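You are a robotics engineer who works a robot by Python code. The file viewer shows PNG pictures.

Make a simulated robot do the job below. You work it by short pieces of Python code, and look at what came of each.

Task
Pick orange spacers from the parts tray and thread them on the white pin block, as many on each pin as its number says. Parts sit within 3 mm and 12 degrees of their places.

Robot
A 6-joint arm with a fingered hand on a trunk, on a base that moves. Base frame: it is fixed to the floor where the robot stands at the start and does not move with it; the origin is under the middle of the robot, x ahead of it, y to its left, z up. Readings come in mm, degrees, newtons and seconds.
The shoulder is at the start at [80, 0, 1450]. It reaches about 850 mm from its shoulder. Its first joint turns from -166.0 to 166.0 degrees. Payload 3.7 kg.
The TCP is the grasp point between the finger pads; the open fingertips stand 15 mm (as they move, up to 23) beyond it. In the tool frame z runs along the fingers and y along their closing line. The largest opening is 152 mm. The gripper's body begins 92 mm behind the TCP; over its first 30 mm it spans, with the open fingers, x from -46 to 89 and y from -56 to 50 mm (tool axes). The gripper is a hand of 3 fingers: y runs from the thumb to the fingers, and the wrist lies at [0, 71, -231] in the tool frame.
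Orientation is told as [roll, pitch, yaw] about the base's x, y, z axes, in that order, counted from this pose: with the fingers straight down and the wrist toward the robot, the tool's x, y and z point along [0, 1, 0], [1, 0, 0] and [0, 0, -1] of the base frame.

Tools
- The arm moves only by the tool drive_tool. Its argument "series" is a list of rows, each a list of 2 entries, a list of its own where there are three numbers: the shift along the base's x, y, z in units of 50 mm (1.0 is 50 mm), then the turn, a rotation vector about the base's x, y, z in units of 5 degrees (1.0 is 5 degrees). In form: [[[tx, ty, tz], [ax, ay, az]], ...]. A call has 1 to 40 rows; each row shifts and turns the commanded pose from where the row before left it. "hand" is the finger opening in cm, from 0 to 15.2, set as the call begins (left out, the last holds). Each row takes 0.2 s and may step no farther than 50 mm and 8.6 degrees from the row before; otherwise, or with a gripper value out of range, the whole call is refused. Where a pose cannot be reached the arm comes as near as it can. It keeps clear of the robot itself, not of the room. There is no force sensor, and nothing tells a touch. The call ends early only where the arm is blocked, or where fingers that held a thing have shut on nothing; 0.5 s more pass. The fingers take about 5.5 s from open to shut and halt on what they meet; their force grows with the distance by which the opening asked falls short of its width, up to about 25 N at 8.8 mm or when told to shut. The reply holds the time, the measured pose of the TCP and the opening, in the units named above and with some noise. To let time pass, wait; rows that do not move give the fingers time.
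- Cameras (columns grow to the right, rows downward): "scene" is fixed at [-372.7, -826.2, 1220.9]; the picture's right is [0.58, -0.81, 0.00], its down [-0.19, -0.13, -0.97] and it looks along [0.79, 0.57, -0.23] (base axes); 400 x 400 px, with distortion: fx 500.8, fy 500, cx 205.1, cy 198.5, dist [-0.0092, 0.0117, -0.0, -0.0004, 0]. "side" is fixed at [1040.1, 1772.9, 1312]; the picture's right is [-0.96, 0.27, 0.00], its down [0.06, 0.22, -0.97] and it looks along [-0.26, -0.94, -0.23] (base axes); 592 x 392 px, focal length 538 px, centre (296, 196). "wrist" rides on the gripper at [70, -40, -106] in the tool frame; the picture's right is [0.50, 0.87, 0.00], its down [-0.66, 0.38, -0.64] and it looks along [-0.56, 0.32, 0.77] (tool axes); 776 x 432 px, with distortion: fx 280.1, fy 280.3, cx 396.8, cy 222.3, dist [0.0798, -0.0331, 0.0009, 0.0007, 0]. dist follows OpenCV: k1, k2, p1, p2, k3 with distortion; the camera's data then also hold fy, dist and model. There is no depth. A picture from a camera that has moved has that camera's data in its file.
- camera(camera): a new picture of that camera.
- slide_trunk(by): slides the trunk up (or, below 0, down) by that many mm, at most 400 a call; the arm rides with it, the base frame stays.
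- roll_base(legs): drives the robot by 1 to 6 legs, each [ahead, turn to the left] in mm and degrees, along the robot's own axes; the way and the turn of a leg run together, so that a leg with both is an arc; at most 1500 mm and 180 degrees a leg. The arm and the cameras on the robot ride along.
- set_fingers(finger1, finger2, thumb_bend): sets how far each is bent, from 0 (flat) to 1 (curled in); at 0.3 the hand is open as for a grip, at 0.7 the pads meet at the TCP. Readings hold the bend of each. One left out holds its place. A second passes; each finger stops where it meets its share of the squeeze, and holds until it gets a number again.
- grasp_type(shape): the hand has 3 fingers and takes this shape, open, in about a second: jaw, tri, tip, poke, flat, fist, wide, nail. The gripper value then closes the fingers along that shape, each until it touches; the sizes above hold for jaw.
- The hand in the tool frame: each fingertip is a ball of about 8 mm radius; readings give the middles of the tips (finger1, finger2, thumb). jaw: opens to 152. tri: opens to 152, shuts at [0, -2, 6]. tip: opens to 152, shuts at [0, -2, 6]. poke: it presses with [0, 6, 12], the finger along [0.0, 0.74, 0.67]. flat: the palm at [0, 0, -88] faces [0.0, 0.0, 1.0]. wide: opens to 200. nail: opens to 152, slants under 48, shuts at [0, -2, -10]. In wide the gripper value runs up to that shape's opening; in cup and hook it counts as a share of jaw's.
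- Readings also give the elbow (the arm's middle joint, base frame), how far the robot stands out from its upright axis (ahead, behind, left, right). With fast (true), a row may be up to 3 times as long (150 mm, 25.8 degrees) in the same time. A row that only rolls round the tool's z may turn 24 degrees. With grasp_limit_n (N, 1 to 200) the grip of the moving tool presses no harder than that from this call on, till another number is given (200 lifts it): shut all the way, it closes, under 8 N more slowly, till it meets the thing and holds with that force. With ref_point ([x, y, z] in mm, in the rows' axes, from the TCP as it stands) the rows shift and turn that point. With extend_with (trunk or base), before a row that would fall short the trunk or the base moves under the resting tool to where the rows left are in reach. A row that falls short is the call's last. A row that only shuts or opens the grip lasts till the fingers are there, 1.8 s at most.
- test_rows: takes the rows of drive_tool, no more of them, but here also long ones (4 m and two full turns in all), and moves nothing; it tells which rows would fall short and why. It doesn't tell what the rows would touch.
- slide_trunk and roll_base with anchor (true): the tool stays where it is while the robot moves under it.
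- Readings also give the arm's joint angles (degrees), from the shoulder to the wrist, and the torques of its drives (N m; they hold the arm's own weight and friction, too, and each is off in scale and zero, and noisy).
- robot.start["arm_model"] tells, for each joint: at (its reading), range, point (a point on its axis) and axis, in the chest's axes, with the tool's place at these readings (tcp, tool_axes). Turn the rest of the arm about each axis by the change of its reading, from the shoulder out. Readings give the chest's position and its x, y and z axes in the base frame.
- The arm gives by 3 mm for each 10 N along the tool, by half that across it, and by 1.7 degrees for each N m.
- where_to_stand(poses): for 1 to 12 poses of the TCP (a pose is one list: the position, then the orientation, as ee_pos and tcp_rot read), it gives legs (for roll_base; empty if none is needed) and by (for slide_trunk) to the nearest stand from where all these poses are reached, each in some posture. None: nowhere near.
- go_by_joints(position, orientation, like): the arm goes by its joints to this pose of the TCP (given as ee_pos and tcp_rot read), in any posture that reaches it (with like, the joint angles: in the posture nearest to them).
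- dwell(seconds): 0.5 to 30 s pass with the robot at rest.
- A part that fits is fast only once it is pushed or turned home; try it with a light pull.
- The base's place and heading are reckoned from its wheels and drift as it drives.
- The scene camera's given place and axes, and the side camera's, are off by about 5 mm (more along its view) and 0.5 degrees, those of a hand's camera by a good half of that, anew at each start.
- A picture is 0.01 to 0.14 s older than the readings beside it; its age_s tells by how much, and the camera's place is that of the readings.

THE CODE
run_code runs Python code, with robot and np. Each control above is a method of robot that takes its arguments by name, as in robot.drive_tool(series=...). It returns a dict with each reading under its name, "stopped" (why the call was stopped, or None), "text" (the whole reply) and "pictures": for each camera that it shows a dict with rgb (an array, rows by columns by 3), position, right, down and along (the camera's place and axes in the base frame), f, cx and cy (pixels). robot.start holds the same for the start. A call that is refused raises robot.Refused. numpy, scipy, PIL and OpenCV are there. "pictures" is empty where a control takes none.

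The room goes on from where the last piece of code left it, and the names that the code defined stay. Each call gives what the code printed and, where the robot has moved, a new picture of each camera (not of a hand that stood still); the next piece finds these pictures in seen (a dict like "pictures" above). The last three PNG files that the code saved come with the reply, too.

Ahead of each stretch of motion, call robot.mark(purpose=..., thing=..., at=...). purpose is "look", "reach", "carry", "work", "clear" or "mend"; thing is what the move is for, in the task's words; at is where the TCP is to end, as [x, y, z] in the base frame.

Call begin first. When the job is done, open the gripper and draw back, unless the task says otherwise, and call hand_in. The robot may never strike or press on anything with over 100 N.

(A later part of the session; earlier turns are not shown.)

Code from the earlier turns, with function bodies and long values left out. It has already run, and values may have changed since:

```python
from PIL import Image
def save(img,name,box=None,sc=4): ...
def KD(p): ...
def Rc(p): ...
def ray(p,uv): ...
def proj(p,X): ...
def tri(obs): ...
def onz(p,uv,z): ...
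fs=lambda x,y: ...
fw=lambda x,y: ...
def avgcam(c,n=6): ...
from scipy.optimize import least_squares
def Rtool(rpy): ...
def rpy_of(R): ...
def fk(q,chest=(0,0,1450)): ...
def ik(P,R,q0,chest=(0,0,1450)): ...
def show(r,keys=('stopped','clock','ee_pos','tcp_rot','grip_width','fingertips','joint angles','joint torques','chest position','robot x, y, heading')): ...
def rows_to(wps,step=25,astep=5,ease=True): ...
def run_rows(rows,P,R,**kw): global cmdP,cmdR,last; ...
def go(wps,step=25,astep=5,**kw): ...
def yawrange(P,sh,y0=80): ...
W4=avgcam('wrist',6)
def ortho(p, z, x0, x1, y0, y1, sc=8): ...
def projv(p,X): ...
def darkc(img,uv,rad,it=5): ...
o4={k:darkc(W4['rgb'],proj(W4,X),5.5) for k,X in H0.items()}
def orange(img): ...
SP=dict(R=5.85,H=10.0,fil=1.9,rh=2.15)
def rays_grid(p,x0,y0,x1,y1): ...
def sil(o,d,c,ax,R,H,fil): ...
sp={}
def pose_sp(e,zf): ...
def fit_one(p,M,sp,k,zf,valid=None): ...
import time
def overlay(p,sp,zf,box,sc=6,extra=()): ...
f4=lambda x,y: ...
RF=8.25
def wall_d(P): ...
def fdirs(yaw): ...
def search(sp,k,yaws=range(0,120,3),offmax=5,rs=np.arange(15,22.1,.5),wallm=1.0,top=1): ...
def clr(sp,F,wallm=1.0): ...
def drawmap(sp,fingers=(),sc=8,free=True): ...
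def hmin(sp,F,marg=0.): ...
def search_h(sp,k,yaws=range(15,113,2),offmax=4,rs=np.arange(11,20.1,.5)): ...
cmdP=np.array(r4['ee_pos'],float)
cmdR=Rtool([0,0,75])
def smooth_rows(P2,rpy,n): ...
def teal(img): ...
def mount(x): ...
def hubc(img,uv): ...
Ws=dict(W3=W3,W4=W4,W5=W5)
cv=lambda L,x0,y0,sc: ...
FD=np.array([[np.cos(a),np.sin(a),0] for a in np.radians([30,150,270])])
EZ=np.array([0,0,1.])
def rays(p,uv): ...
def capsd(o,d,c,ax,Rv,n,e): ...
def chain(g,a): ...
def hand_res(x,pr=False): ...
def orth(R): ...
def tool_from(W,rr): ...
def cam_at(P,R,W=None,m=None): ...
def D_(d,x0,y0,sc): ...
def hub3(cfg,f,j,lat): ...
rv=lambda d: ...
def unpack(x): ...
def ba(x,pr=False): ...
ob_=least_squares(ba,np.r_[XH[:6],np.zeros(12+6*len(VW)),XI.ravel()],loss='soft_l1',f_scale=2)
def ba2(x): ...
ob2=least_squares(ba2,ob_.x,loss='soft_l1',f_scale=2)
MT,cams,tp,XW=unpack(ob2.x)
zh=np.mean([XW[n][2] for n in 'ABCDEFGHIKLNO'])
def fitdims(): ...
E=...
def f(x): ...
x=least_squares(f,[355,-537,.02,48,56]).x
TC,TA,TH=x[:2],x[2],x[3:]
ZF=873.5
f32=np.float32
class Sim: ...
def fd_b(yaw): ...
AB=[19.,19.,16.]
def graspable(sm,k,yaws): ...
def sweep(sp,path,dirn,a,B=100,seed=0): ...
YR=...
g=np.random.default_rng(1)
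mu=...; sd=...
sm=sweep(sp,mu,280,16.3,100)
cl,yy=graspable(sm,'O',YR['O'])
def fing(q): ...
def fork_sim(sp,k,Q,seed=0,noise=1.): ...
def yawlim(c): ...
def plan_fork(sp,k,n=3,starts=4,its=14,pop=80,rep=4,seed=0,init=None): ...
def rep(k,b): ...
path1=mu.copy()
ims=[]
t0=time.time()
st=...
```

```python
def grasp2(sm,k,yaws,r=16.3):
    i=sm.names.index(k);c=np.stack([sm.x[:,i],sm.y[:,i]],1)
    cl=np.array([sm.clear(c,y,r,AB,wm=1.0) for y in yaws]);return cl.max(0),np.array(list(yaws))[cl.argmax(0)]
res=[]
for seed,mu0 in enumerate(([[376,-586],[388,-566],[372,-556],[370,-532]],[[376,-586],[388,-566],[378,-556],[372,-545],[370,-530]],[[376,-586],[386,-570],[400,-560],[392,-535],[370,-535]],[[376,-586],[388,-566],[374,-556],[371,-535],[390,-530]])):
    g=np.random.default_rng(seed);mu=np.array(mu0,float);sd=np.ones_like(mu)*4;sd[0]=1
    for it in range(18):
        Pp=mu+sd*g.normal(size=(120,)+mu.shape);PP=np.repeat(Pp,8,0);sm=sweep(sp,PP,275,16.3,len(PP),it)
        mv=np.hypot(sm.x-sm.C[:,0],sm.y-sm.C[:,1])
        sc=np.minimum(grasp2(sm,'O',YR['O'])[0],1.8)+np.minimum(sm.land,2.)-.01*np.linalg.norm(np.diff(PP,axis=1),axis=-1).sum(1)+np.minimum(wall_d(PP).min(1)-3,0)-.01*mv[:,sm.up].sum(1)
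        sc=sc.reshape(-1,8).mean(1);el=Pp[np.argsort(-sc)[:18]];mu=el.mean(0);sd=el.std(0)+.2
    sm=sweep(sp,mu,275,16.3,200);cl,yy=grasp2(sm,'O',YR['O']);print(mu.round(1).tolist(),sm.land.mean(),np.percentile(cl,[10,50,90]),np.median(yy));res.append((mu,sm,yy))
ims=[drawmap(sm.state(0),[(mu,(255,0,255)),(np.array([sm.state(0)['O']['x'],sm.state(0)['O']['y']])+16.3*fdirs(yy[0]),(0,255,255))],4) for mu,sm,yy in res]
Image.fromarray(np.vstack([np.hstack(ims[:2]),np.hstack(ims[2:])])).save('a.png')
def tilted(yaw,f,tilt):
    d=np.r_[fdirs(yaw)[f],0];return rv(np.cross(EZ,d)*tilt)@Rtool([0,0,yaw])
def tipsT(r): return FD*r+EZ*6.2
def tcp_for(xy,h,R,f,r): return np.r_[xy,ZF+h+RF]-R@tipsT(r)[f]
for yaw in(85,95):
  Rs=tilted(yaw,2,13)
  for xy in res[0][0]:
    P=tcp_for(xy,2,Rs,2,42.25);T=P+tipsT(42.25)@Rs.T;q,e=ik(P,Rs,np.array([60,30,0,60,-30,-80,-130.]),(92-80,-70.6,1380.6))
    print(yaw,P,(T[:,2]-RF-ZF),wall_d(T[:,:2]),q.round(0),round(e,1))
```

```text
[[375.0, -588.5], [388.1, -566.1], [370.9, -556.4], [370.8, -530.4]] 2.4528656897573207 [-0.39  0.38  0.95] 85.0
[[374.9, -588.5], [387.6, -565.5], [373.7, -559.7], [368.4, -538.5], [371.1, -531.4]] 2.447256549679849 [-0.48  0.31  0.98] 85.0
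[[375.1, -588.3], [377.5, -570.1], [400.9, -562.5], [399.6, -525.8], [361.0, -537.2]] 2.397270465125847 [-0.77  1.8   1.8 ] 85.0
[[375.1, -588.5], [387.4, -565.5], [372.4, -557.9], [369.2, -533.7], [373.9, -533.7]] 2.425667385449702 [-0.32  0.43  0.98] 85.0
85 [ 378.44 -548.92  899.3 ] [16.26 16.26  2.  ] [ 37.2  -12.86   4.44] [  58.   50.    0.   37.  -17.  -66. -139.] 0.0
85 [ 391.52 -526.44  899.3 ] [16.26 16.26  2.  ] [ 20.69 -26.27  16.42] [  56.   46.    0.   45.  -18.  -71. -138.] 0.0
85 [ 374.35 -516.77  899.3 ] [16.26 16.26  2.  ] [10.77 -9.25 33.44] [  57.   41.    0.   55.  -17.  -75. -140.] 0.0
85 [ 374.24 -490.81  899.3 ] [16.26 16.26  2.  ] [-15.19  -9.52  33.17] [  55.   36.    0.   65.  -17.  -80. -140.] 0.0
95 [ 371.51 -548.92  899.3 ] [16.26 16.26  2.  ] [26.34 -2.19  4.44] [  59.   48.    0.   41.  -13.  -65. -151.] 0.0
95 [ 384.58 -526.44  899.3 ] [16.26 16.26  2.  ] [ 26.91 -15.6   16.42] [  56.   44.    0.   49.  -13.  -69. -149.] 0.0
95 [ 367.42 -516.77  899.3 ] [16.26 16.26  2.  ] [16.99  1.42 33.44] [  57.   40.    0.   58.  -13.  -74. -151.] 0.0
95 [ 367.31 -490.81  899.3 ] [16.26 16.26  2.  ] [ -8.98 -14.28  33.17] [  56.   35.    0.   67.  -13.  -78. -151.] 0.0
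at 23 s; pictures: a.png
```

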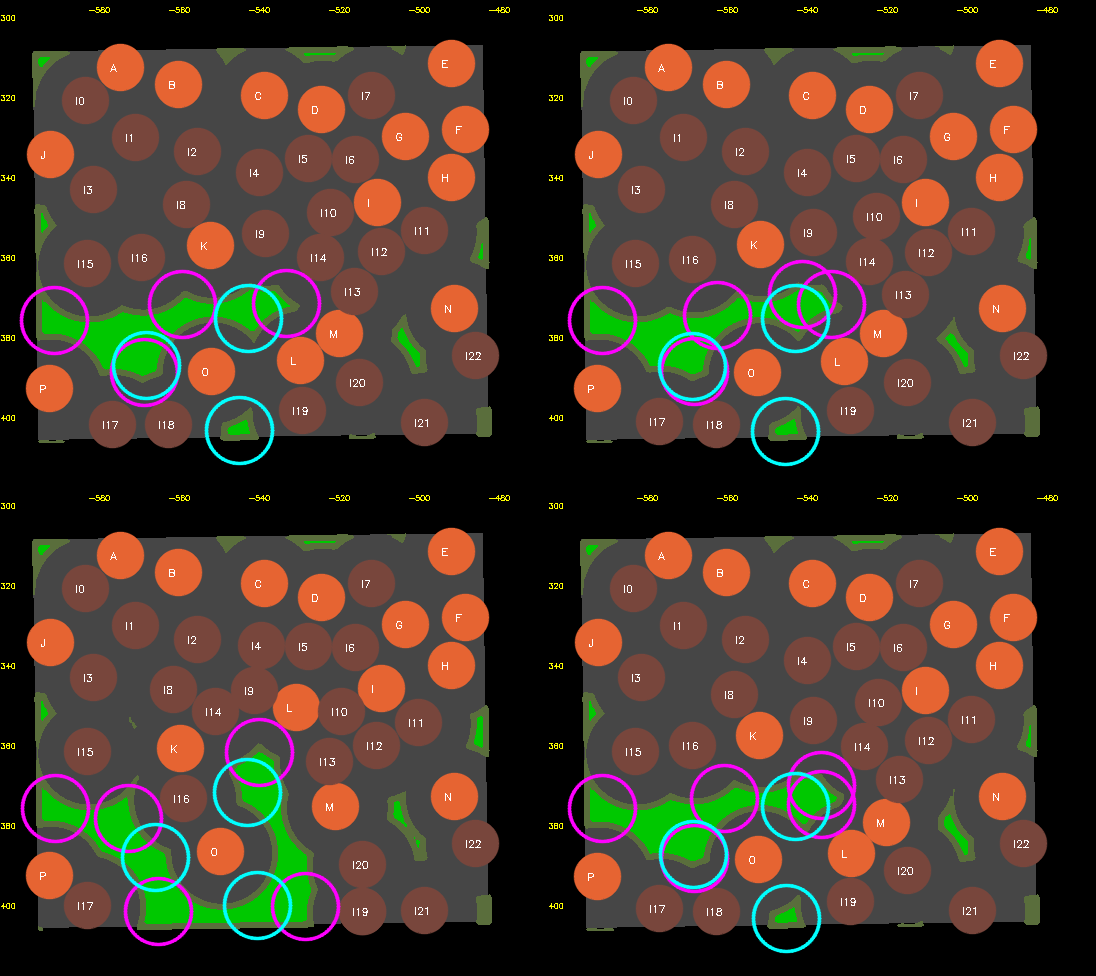

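```python
def holec(p,X):
    d=(X-p['position'])@p['along'];return darkc(p['rgb'],proj(p,X),3.5*280/d,10)
def locate(W,rr,pts3,pr=True,extra=None):
    P0,R0_,Pa,Pb=tool_from(W,rr);p=cam_at(P0,R0_,W);tl=teal(W['rgb']);og=orange(W['rgb']);ob={}
    for k,X in pts3.items():
        u=proj(p,X)
        if 22<u[0]<754 and 22<u[1]<410:
            ui=u.round().astype(int);rd=int(4*280/((X-p['position'])@p['along']))
            if og[ui[1]-rd:ui[1]+rd+1,ui[0]-rd:ui[0]+rd+1].mean()>.45 and tl[ui[1]-rd:ui[1]+rd+1,ui[0]-rd:ui[0]+rd+1].mean()<.02:
                try: ob[k]=holec(p,X)
                except Exception: pass
    XX=[pts3[k] for k in ob];UU=list(ob.values())
    if extra: XX+=[e[0] for e in extra];UU+=[e[1] for e in extra]
    XX=np.array(XX).reshape(-1,3);UU=np.array(UU).reshape(-1,2)
    def f(x):
        e=(projv(cam_at(P0+x[:3],rv(x[3:])@R0_),XX)-UU)/.3;n=np.linalg.norm(e,axis=1)[:,None]+1e-9
        return np.r_[x[:3]/.7,x[3:]/.12,(e/n*np.sqrt(4*np.log1p(n*n/4))).ravel()]
    x=least_squares(lambda x:np.r_[x[:3]/.7,x[3:]/.12,((projv(cam_at(P0+x[:3],rv(x[3:])@R0_),XX)-UU)/.5).ravel()],np.zeros(6),loss='soft_l1').x
    x=least_squares(f,x).x;P,R=P0+x[:3],rv(x[3:])@R0_;p=cam_at(P,R,W)
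    if pr: print('read',P0,'vision',P,rpy_of(R),'cmd',cmdP,rpy_of(cmdR),dict(zip(list(ob)+['x%d'%i for i in range(20)],np.linalg.norm(projv(p,XX)-UU,axis=1).round(1).tolist())))
    p['P'],p['R']=P,R;return p
def ball(p,c,R=RF):
    d=c-p['position'];d/=np.linalg.norm(d);u=np.cross(d,[0,0,1]);u/=np.linalg.norm(u);v=np.cross(d,u);a=np.linspace(0,6.29,50);return c+R*(np.outer(np.cos(a),u)+np.outer(np.sin(a),v))
cmdP,cmdR=tp['W5'][0].copy(),tp['W5'][1].copy()
Rs=tilted(95,2,13);path1=np.array([[375,-587],[388,-566.3],[371,-556.5],[370.8,-531]])
P=tcp_for(path1[0],12,Rs,2,42.25)
rows=smooth_rows(P,rpy_of(Rs),10);print(robot.test_rows(series=rows[0])['text'])
robot.mark(purpose='reach',thing='spacers beside the first orange spacer',at=tcp_for(path1[0],2,Rs,2,42.25).tolist())
r=run_rows(*rows,hand=6.8);show(r);r6=r
W6=avgcam('wrist',4);HX={k:XW[k] for k in 'ABCDEFGHIJKLMNOP'};c6=locate(W6,r,HX)
T=c6['P']+tipsT(42.25)@c6['R'].T;print(T,T[:,2]-RF-ZF)
Image.fromarray(overlay(c6,sp,ZF,(230,60,560,320),4,[ball(c6,t) for t in T])).save('a.png')
save(avgcam('scene',3)['rgb'],'b.png',(260,215,400,325),8)
```

```text
every row is in reach
fingertips at the last pose, as now bent (base frame): [[359.0, -541.0, 905.0], [383.0, -538.0, 905.0], [373.0, -561.0, 900.0]]
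stopped None
clock 25.5
ee_pos [372.3, -548.2, 910.4]
tcp_rot [0.2, -13.0, 94.7]
grip_width 68.1
fingertips [[36.1, 21.1, 6.0], [-35.8, 20.6, 6.3], [0.2, -41.9, 6.0]]
joint angles [-1.5, 47.5, 0.0, 44.9, -12.7, -68.4, -151.4]
joint torques [-0.01, 14.87, -0.19, 4.79, -0.21, 0.35, 0.12]
chest position [52.5, -1.1, 1380.6]
robot x, y, heading [55.5, 1.2, -60.2]
read [ 372.17 -547.85  909.54] vision [ 372.43 -548.35  909.48] [  0.13 -12.91  94.68] cmd [ 371.53 -547.38  909.3 ] [ -0. -13.  95.] {'A': 0.7, 'B': 0.2, 'C': 0.1, 'D': 0.4, 'E': 0.1, 'J': 0.3, 'K': 0.2, 'L': 0.3, 'M': 1.8, 'N': 9.2, 'O': 0.1}
[[ 334.16 -529.45  908.23]
 [ 407.09 -523.45  908.07]
 [ 375.66 -588.02  893.99]] [26.48 26.32 12.24]
at 26 s; pictures: scene, wrist, side, a.png, b.png
```

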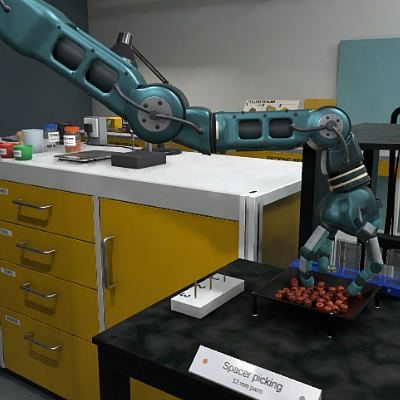

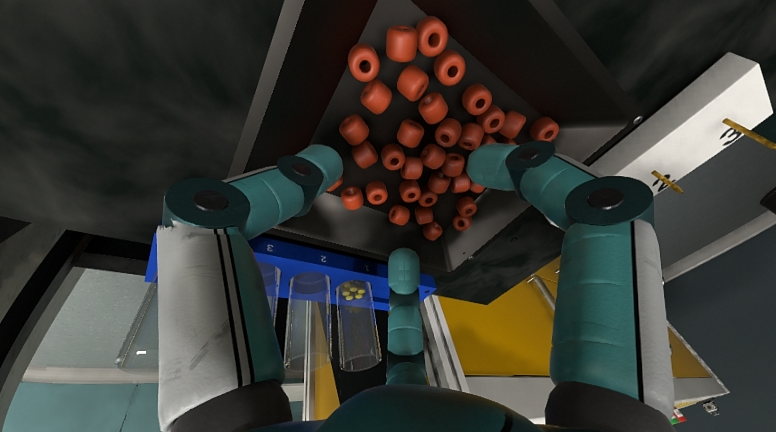

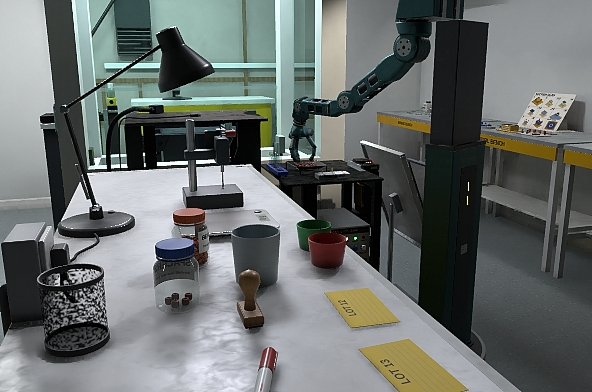

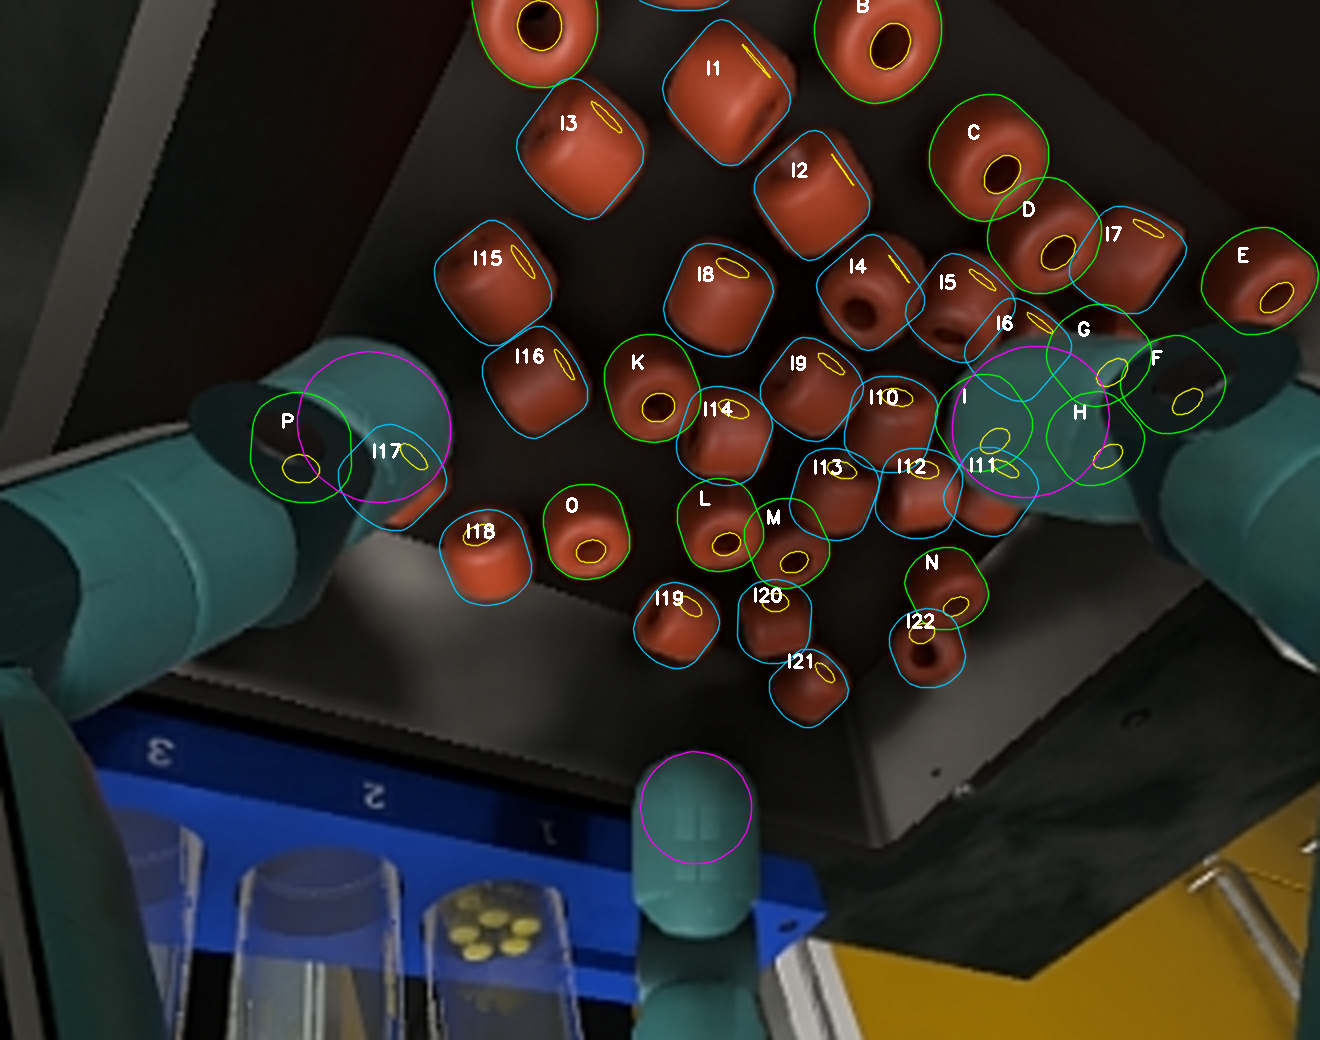

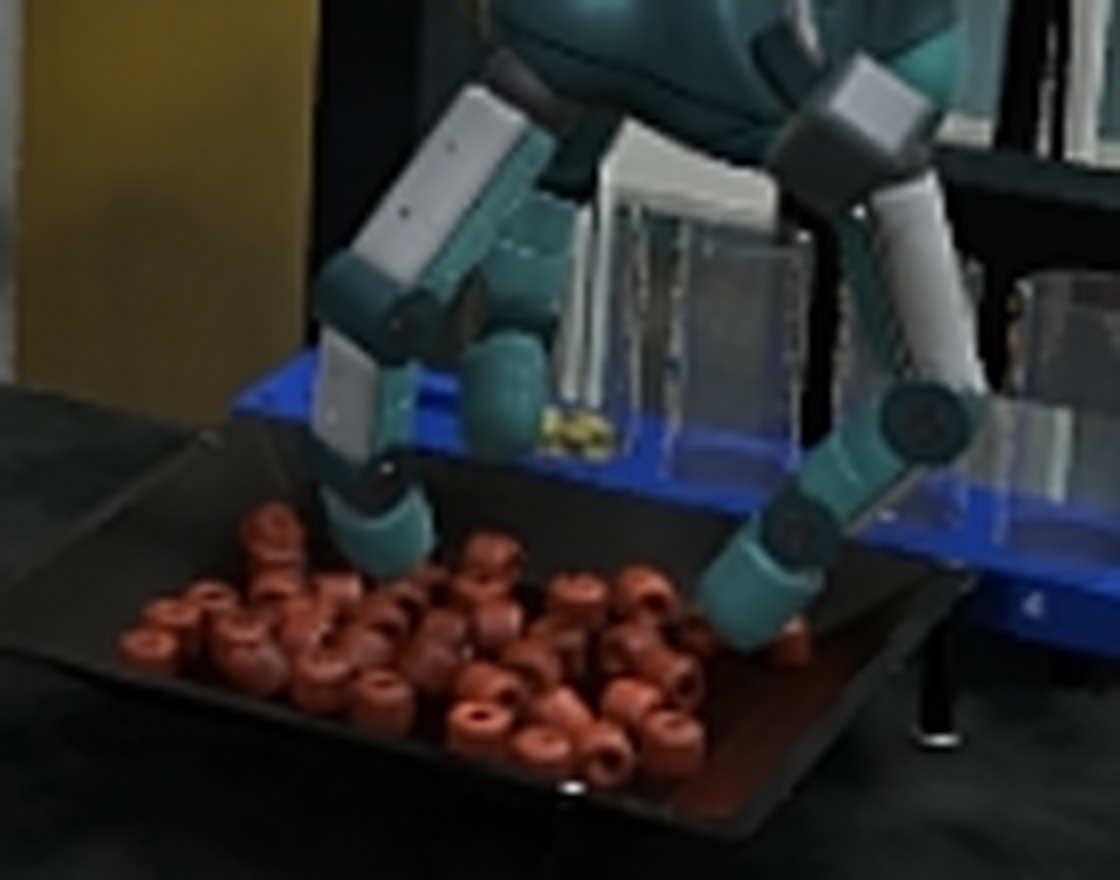

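```python
cmdP=cmdP+.7*(c6['P']-cmdP)
wp=[(tcp_for(xy,1.8,Rs,2,42.25),None) for xy in path1]
robot.mark(purpose='work',thing='spacers beside the first orange spacer, pushed aside',at=wp[-1][0].tolist())
r=go(wp[:3],step=3);show(r)
W7=avgcam('wrist',4);HX={k:XW[k] for k in 'ABCDEFGHIJLO'};c7=locate(W7,r,HX)
T=c7['P']+tipsT(42.25)@c7['R'].T;print(T,T[:,2]-RF-ZF)
def gam(im,g=.7): return (255*(im/255.)**g).astype(np.uint8)
Image.fromarray(gam(overlay(c7,sp,ZF,(200,20,530,280),4,[ball(c7,t) for t in T]))).save('a.png')
save(avgcam('scene',3)['rgb'],'b.png',(260,215,400,325),8)
```

```text
stopped None
clock 29.8
ee_pos [366.8, -516.3, 898.8]
tcp_rot [-0.1, -12.9, 94.5]
grip_width 68.1
fingertips [[36.1, 21.1, 6.0], [-35.8, 20.6, 6.3], [0.2, -41.9, 6.0]]
joint angles [-2.8, 39.6, 0.0, 58.4, -12.8, -74.0, -151.3]
joint torques [0.14, 14.27, -0.2, 4.48, -0.13, 0.3, 0.02]
chest position [52.4, -1.0, 1380.6]
robot x, y, heading [55.5, 1.2, -60.2]
read [ 366.74 -516.54  898.31] vision [ 367.81 -517.16  898.95] [ -0.02 -12.85  94.72] cmd [ 367.53 -516.88  899.1 ] [ -0. -13.  95.] {'B': 0.0, 'C': 0.2, 'D': 0.3, 'E': 0.1, 'I': 0.4, 'J': 0.1, 'L': 0.1}
[[ 329.53 -498.27  897.59]
 [ 402.46 -492.25  897.61]
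 [ 371.09 -556.84  883.5 ]] [15.84 15.86  1.75]
at 30 s; pictures: scene, wrist, side, a.png, b.png
```

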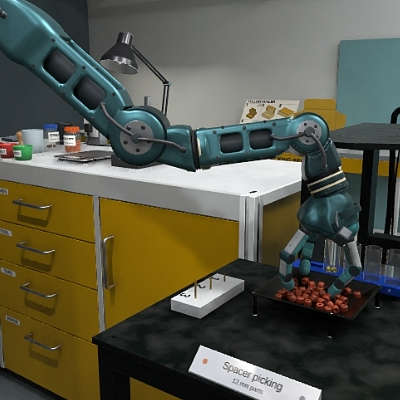

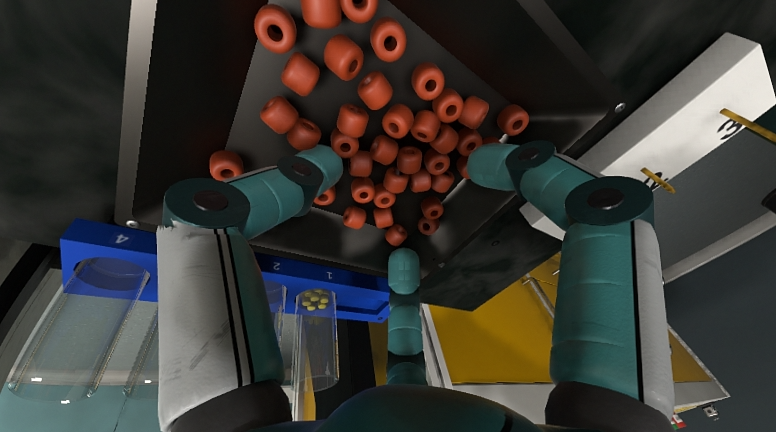

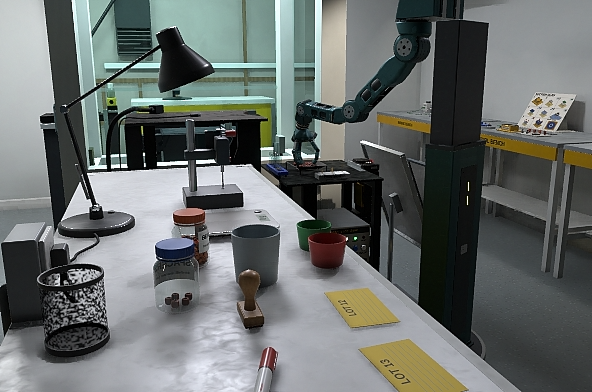

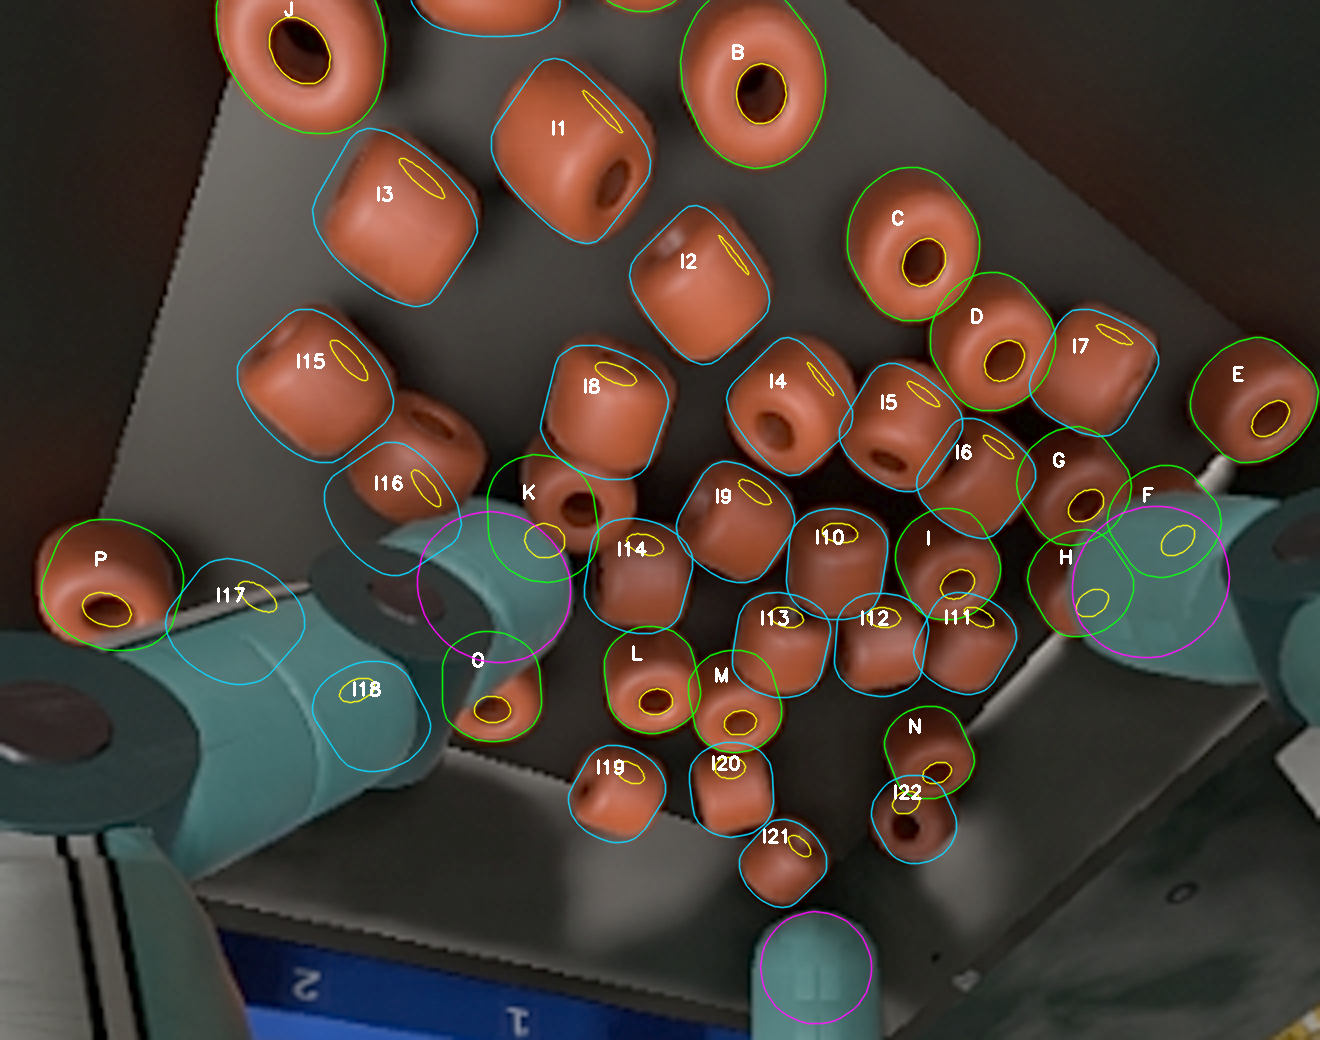

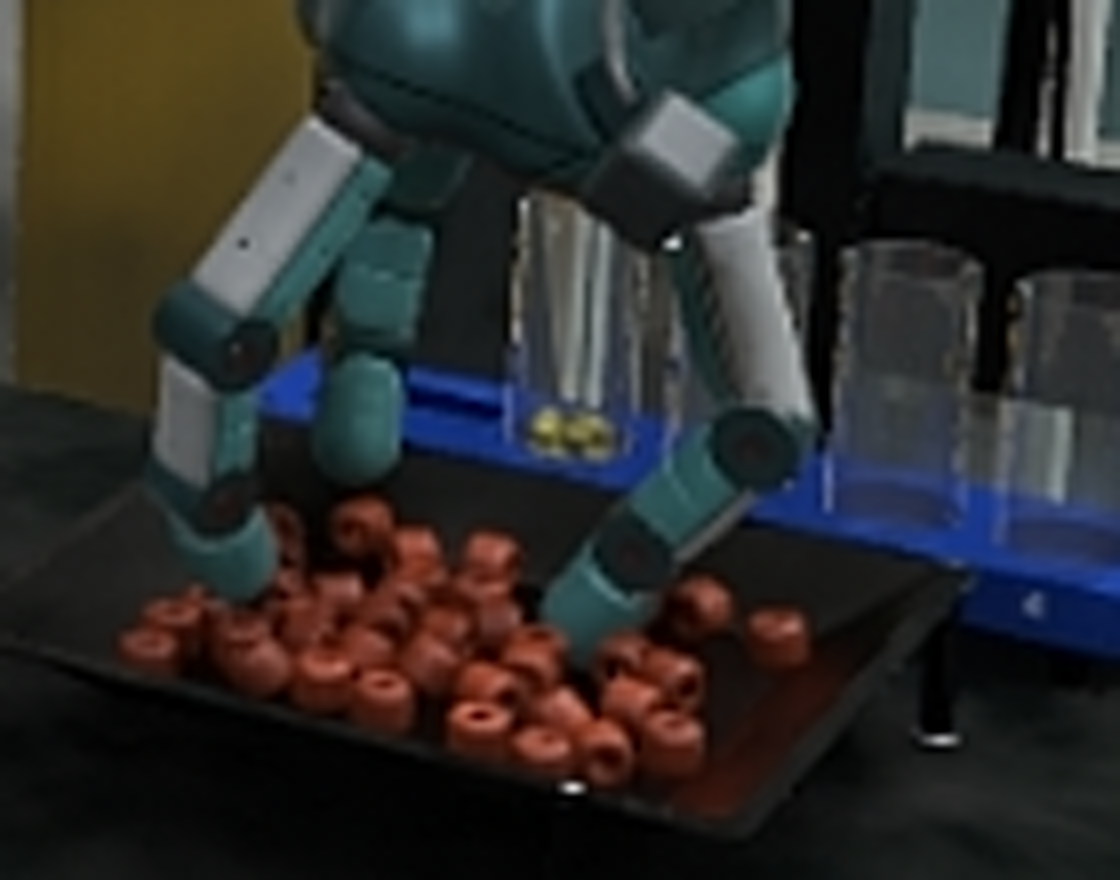

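```python
f7=lambda x,y:cv([(x,y)],200,20,4)[0]
print('K hole',onz(c7,f7(579,509),883),'K body',onz(c7,f7(578,488),879.5),'l16',onz(c7,f7(418,457),879.5),'l8',onz(c7,f7(611,410),879.5))
save(gam(W7['rgb']),'a.png',(280,90,440,230),8)
save(gam(W6['rgb']),'b.png',(330,130,490,250),8)
```

```text
K hole [ 358.13 -553.07  883.  ] K body [ 357.62 -553.16  879.5 ] l16 [ 362.4  -569.08  879.5 ] l8 [ 347.99 -554.25  879.5 ]
at 30 s; pictures: a.png, b.png
```

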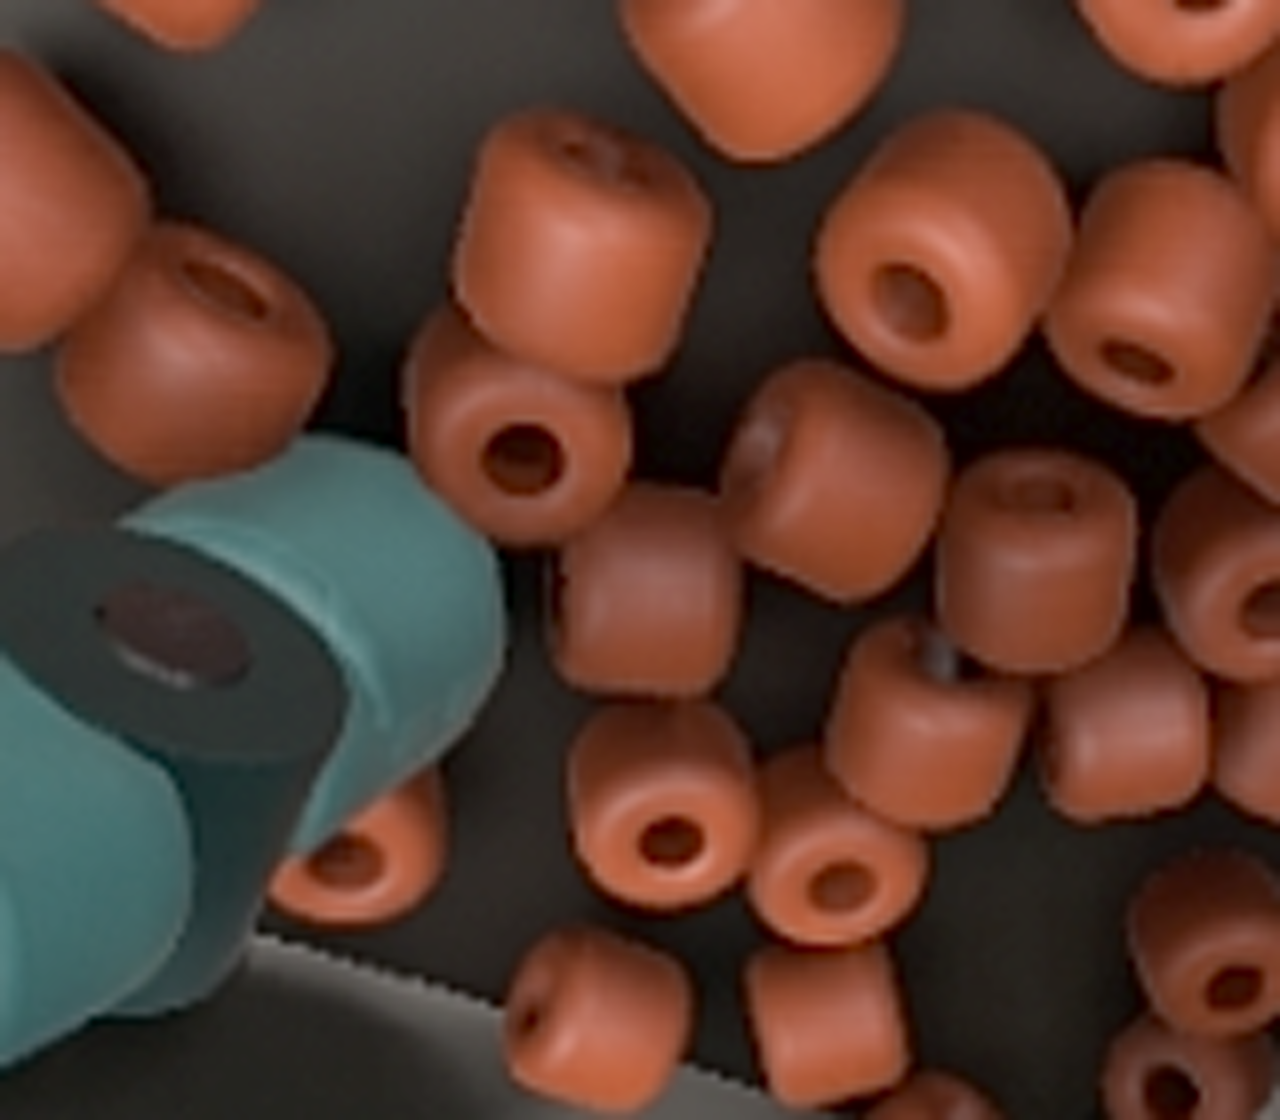

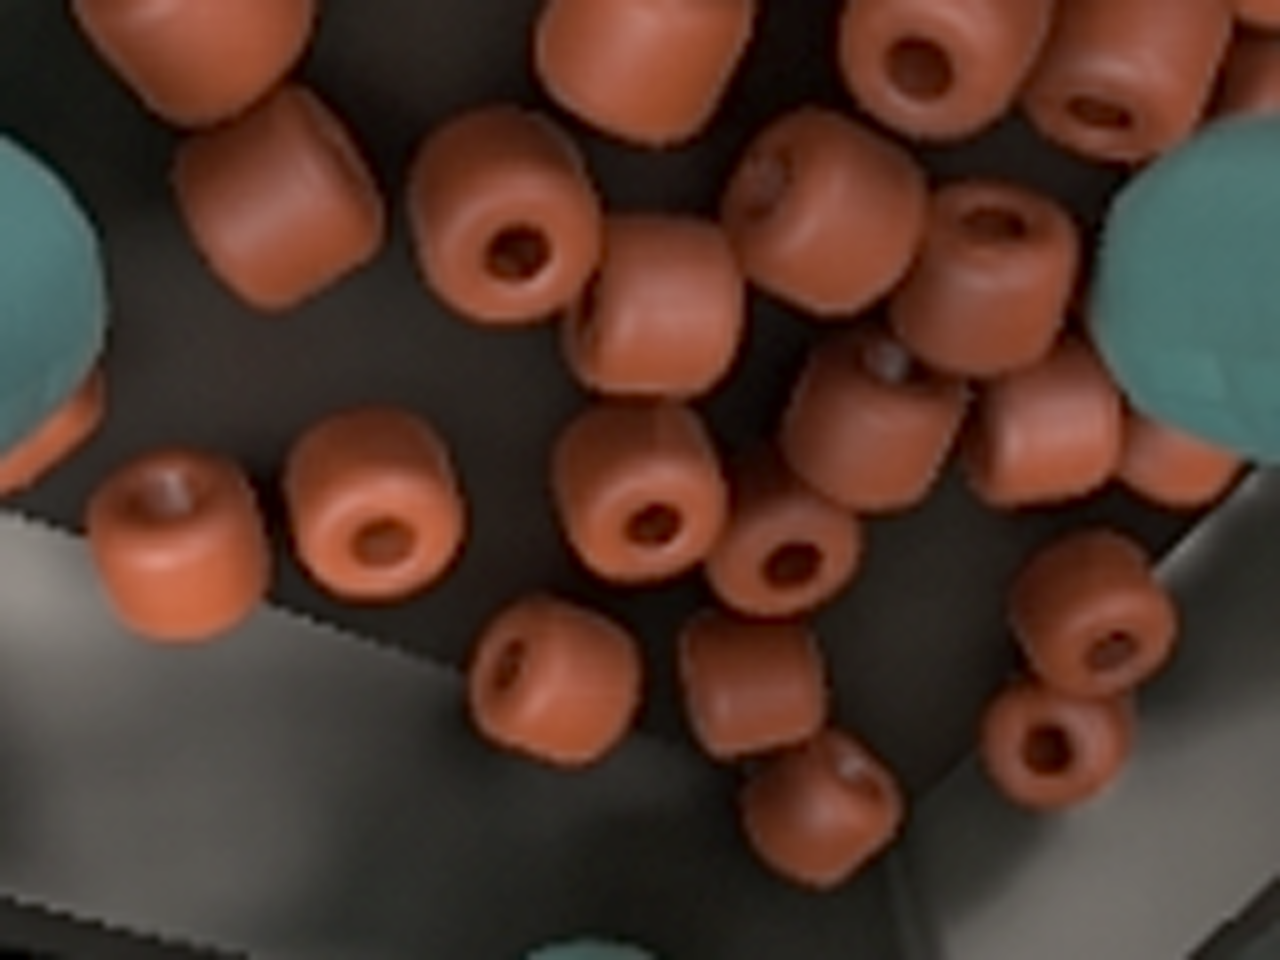

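```python
r=go([wp[3],(wp[3][0]+[0,-2,0],None),(wp[3][0]+[0,-5,15],None,5)],step=3);show(r)
W8=avgcam('wrist',4);HX={k:XW[k] for k in 'ABCDEFGHJO'};c8=locate(W8,r,HX)
T=c8['P']+tipsT(42.25)@c8['R'].T;print(T,T[:,2]-RF-ZF)
Image.fromarray(gam(overlay(c8,sp,ZF,(150,0,520,260),4,[ball(c8,t) for t in T]))).save('a.png')
S8=avgcam('scene',4);save(S8['rgb'],'b.png',(260,245,400,325),10)
```

```text
stopped None
clock 32.9
ee_pos [366.0, -495.8, 914.6]
tcp_rot [0.1, -13.0, 94.7]
grip_width 68.0
fingertips [[36.1, 21.1, 6.0], [-35.8, 20.6, 6.3], [0.2, -41.9, 6.0]]
joint angles [-4.1, 36.0, 0.0, 68.4, -13.0, -80.6, -151.5]
joint torques [-0.1, 13.56, 0.13, 4.62, -0.15, 0.23, 0.02]
chest position [52.4, -1.1, 1380.6]
robot x, y, heading [55.5, 1.2, -60.2]
read [ 366.61 -495.96  914.14] vision [ 366.88 -496.75  913.77] [  0.04 -12.88  94.78] cmd [ 367.33 -496.38  914.1 ] [ -0. -13.  95.] {'C': 0.1, 'D': 0.5, 'E': 0.0, 'F': 0.2, 'G': 0.2, 'H': 0.1}
[[ 328.58 -477.9   912.46]
 [ 401.5  -471.79  912.41]
 [ 370.19 -536.41  898.3 ]] [30.71 30.66 16.55]
at 33 s; pictures: scene, wrist, side, a.png, b.png
```

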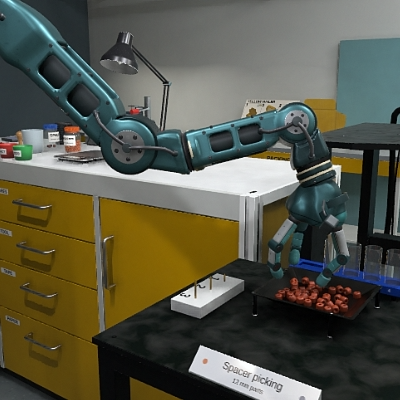

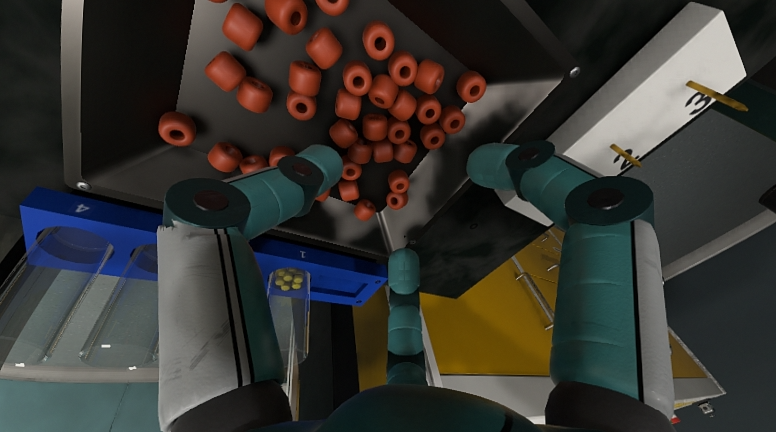

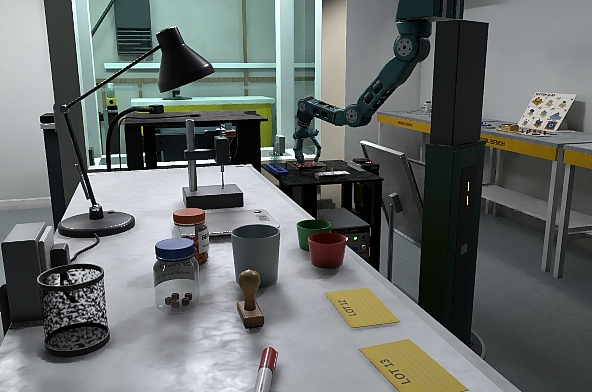

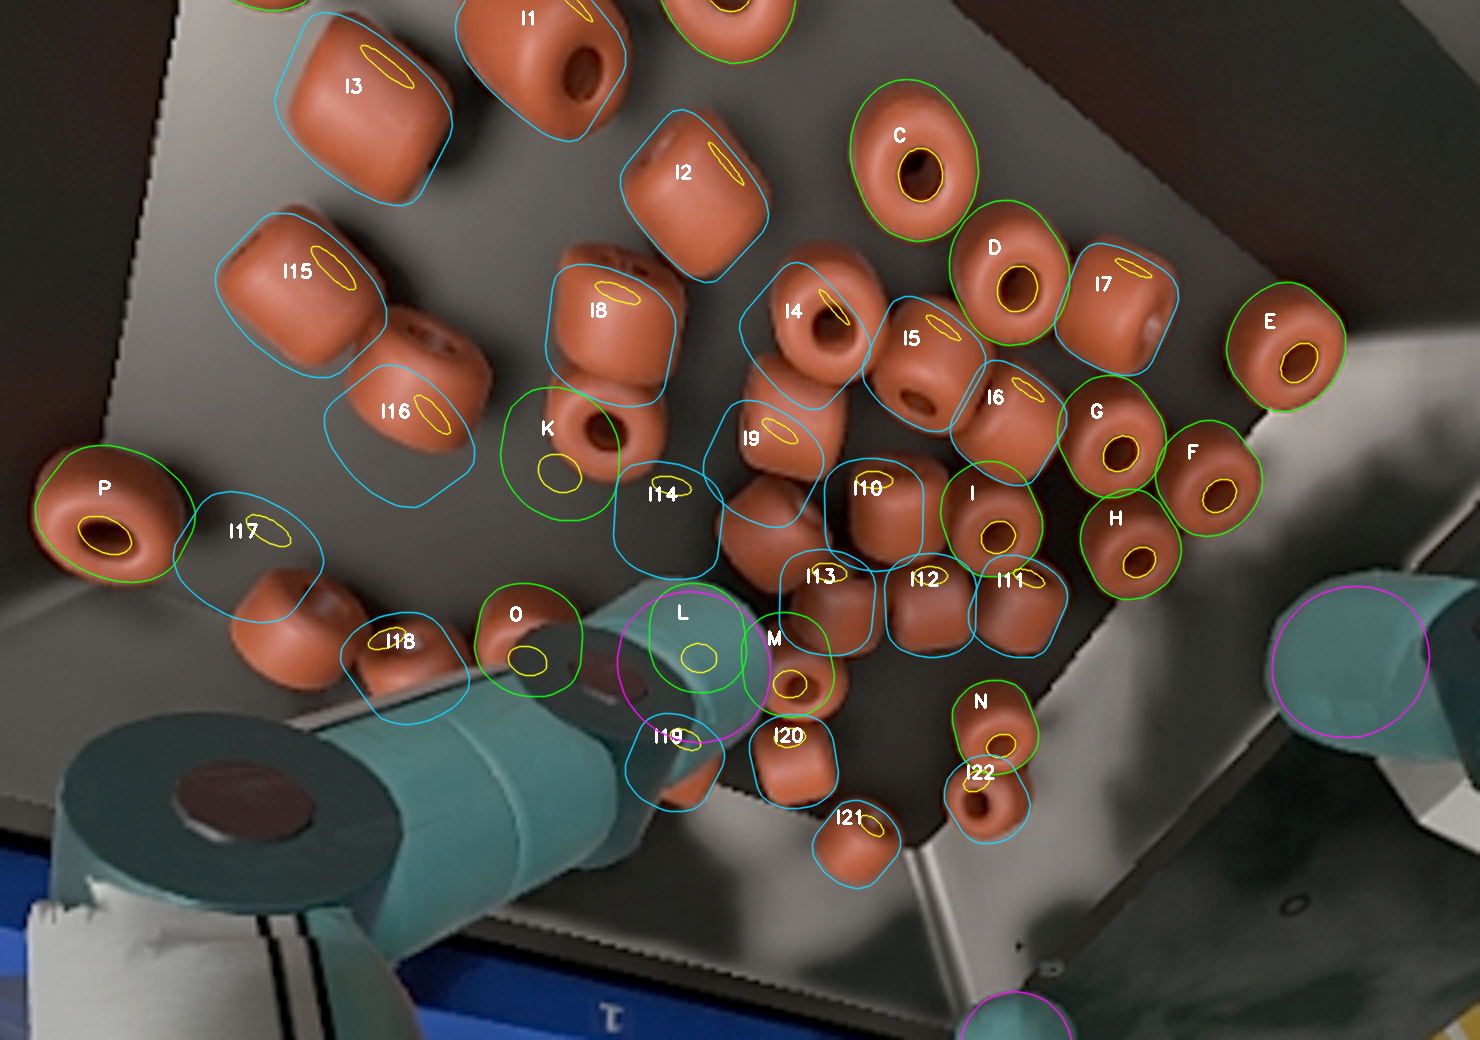

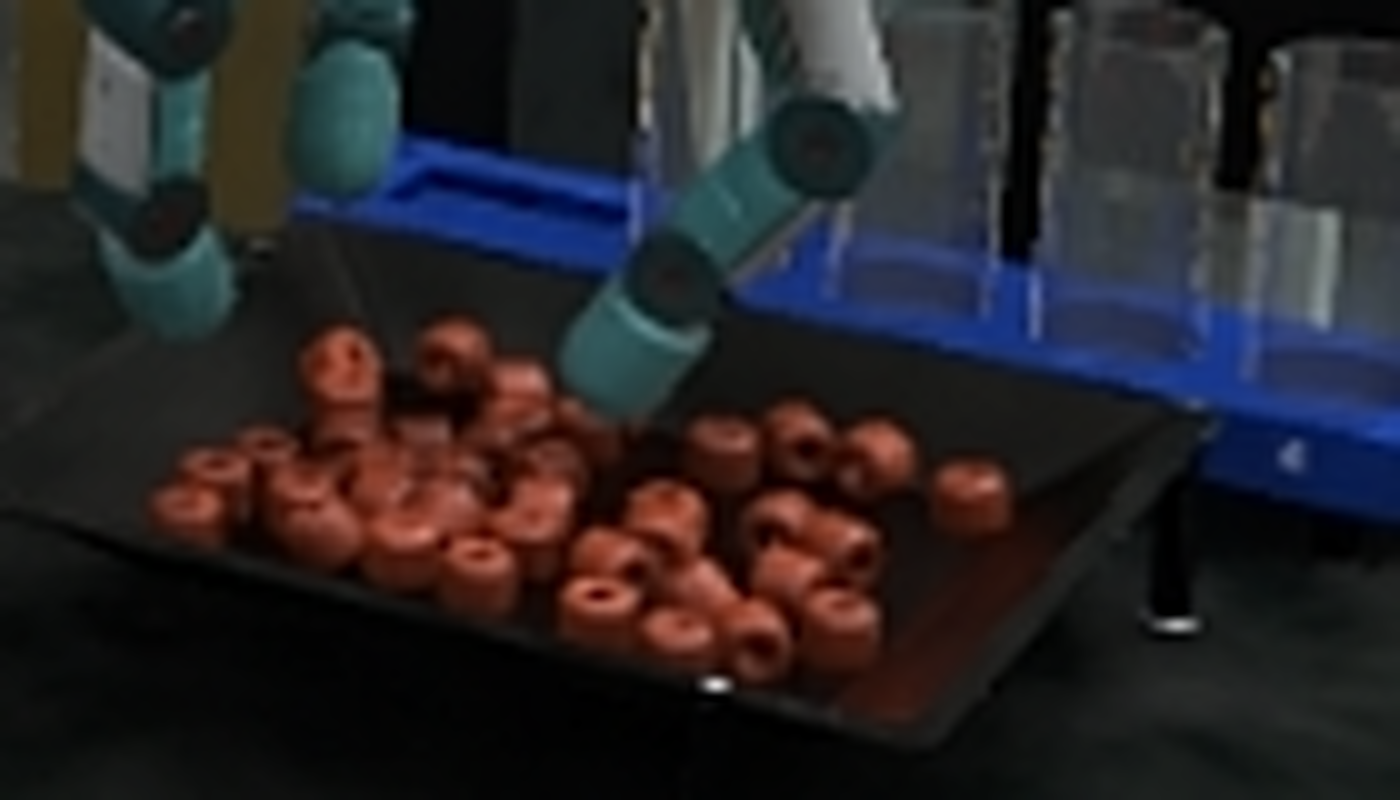

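```python
f8=lambda x,y:cv([(x,y)],150,0,4)[0]
def setxy(k,p,uv,up=None,z=None):
    e=sp.setdefault(k,dict(th=0,up=False))
    if up is not None: e['up']=up
    e['x'],e['y']=onz(p,uv,z or (882.75 if e['up'] else 879.4))[:2]
for k,uv in dict(l16=(418,378),l17=(302,628),l18=(412,668),l8=(620,315),l9=(794,415),l14=(774,535),l10=(899,510),l13=(836,602)).items(): setxy(k,c8,f8(*uv))
setxy('K',c8,f8(604,420),z=879.4);setxy('l4',c8,f8(832,328),up=True);setxy('M',c8,f8(802,686))
print({k:(round(sp[k]['x'],1),round(sp[k]['y'],1)) for k in('l16','l17','l18','l14','K','l4','M')})
ZT=ZF+RF+6.2
robot.mark(purpose='reach',thing='orange spacer',at=[387.6,-549.4,ZT])
r=run_rows(*smooth_rows([387.6,-549,930],[0,0,85],10),hand=1.5);show(r)
W9=avgcam('wrist',4);c9=locate(W9,r,HX)
T=c9['P']+tipsT(15.75)@c9['R'].T;print(T,T[:,2]-RF-ZF)
def ring(xy,z,R): a=np.linspace(0,6.29,40);return np.c_[xy[0]+R*np.cos(a),xy[1]+R*np.sin(a),np.full(40,z)]
Image.fromarray(gam(overlay(c9,sp,ZF,(300,60,560,260),5,[ball(c9,t) for t in T]+[ring(t,ZF+RF,RF) for t in T]))).save('a.png')
S9=avgcam('scene',4);save(gam(S9['rgb']),'b.png',(260,245,400,325),10)
```

```text
{'l16': (np.float64(362.4), np.float64(-569.2)), 'l17': (np.float64(397.4), np.float64(-572.0)), 'l18': (np.float64(397.5), np.float64(-560.3)), 'l14': (np.float64(360.1), np.float64(-530.3)), 'K': (np.float64(357.1), np.float64(-552.2)), 'l4': (np.float64(335.1), np.float64(-536.6)), 'M': (np.float64(376.0), np.float64(-518.4))}
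stopped None
clock 35.3
ee_pos [386.7, -548.4, 930.2]
tcp_rot [0.2, 0.0, 84.8]
grip_width 15.6
fingertips [[14.0, 7.4, 5.3], [-13.9, 7.3, 6.2], [-0.2, -15.9, 6.1]]
joint angles [-6.8, 39.6, 0.0, 63.0, -26.8, -72.5, -137.2]
joint torques [-0.13, 14.92, -0.09, 4.27, -0.39, 0.48, 0.03]
chest position [52.5, -1.0, 1380.6]
robot x, y, heading [55.5, 1.2, -60.2]
read [ 386.71 -548.65  930.41] vision [ 387.3  -548.47  930.15] [ 0.15  0.03 84.88] cmd [ 387.6 -549.   930. ] [ 0.  0. 85.] {'B': 0.1, 'C': 0.1, 'D': 0.5, 'E': 0.1, 'F': 0.2, 'G': 0.1, 'H': 0.1, 'J': 0.0, 'O': 0.2}
[[ 374.4  -539.41  923.99]
 [ 401.57 -541.84  923.91]
 [ 385.88 -564.16  923.96]] [42.24 42.16 42.21]
at 35 s; pictures: scene, wrist, side, a.png, b.png
```

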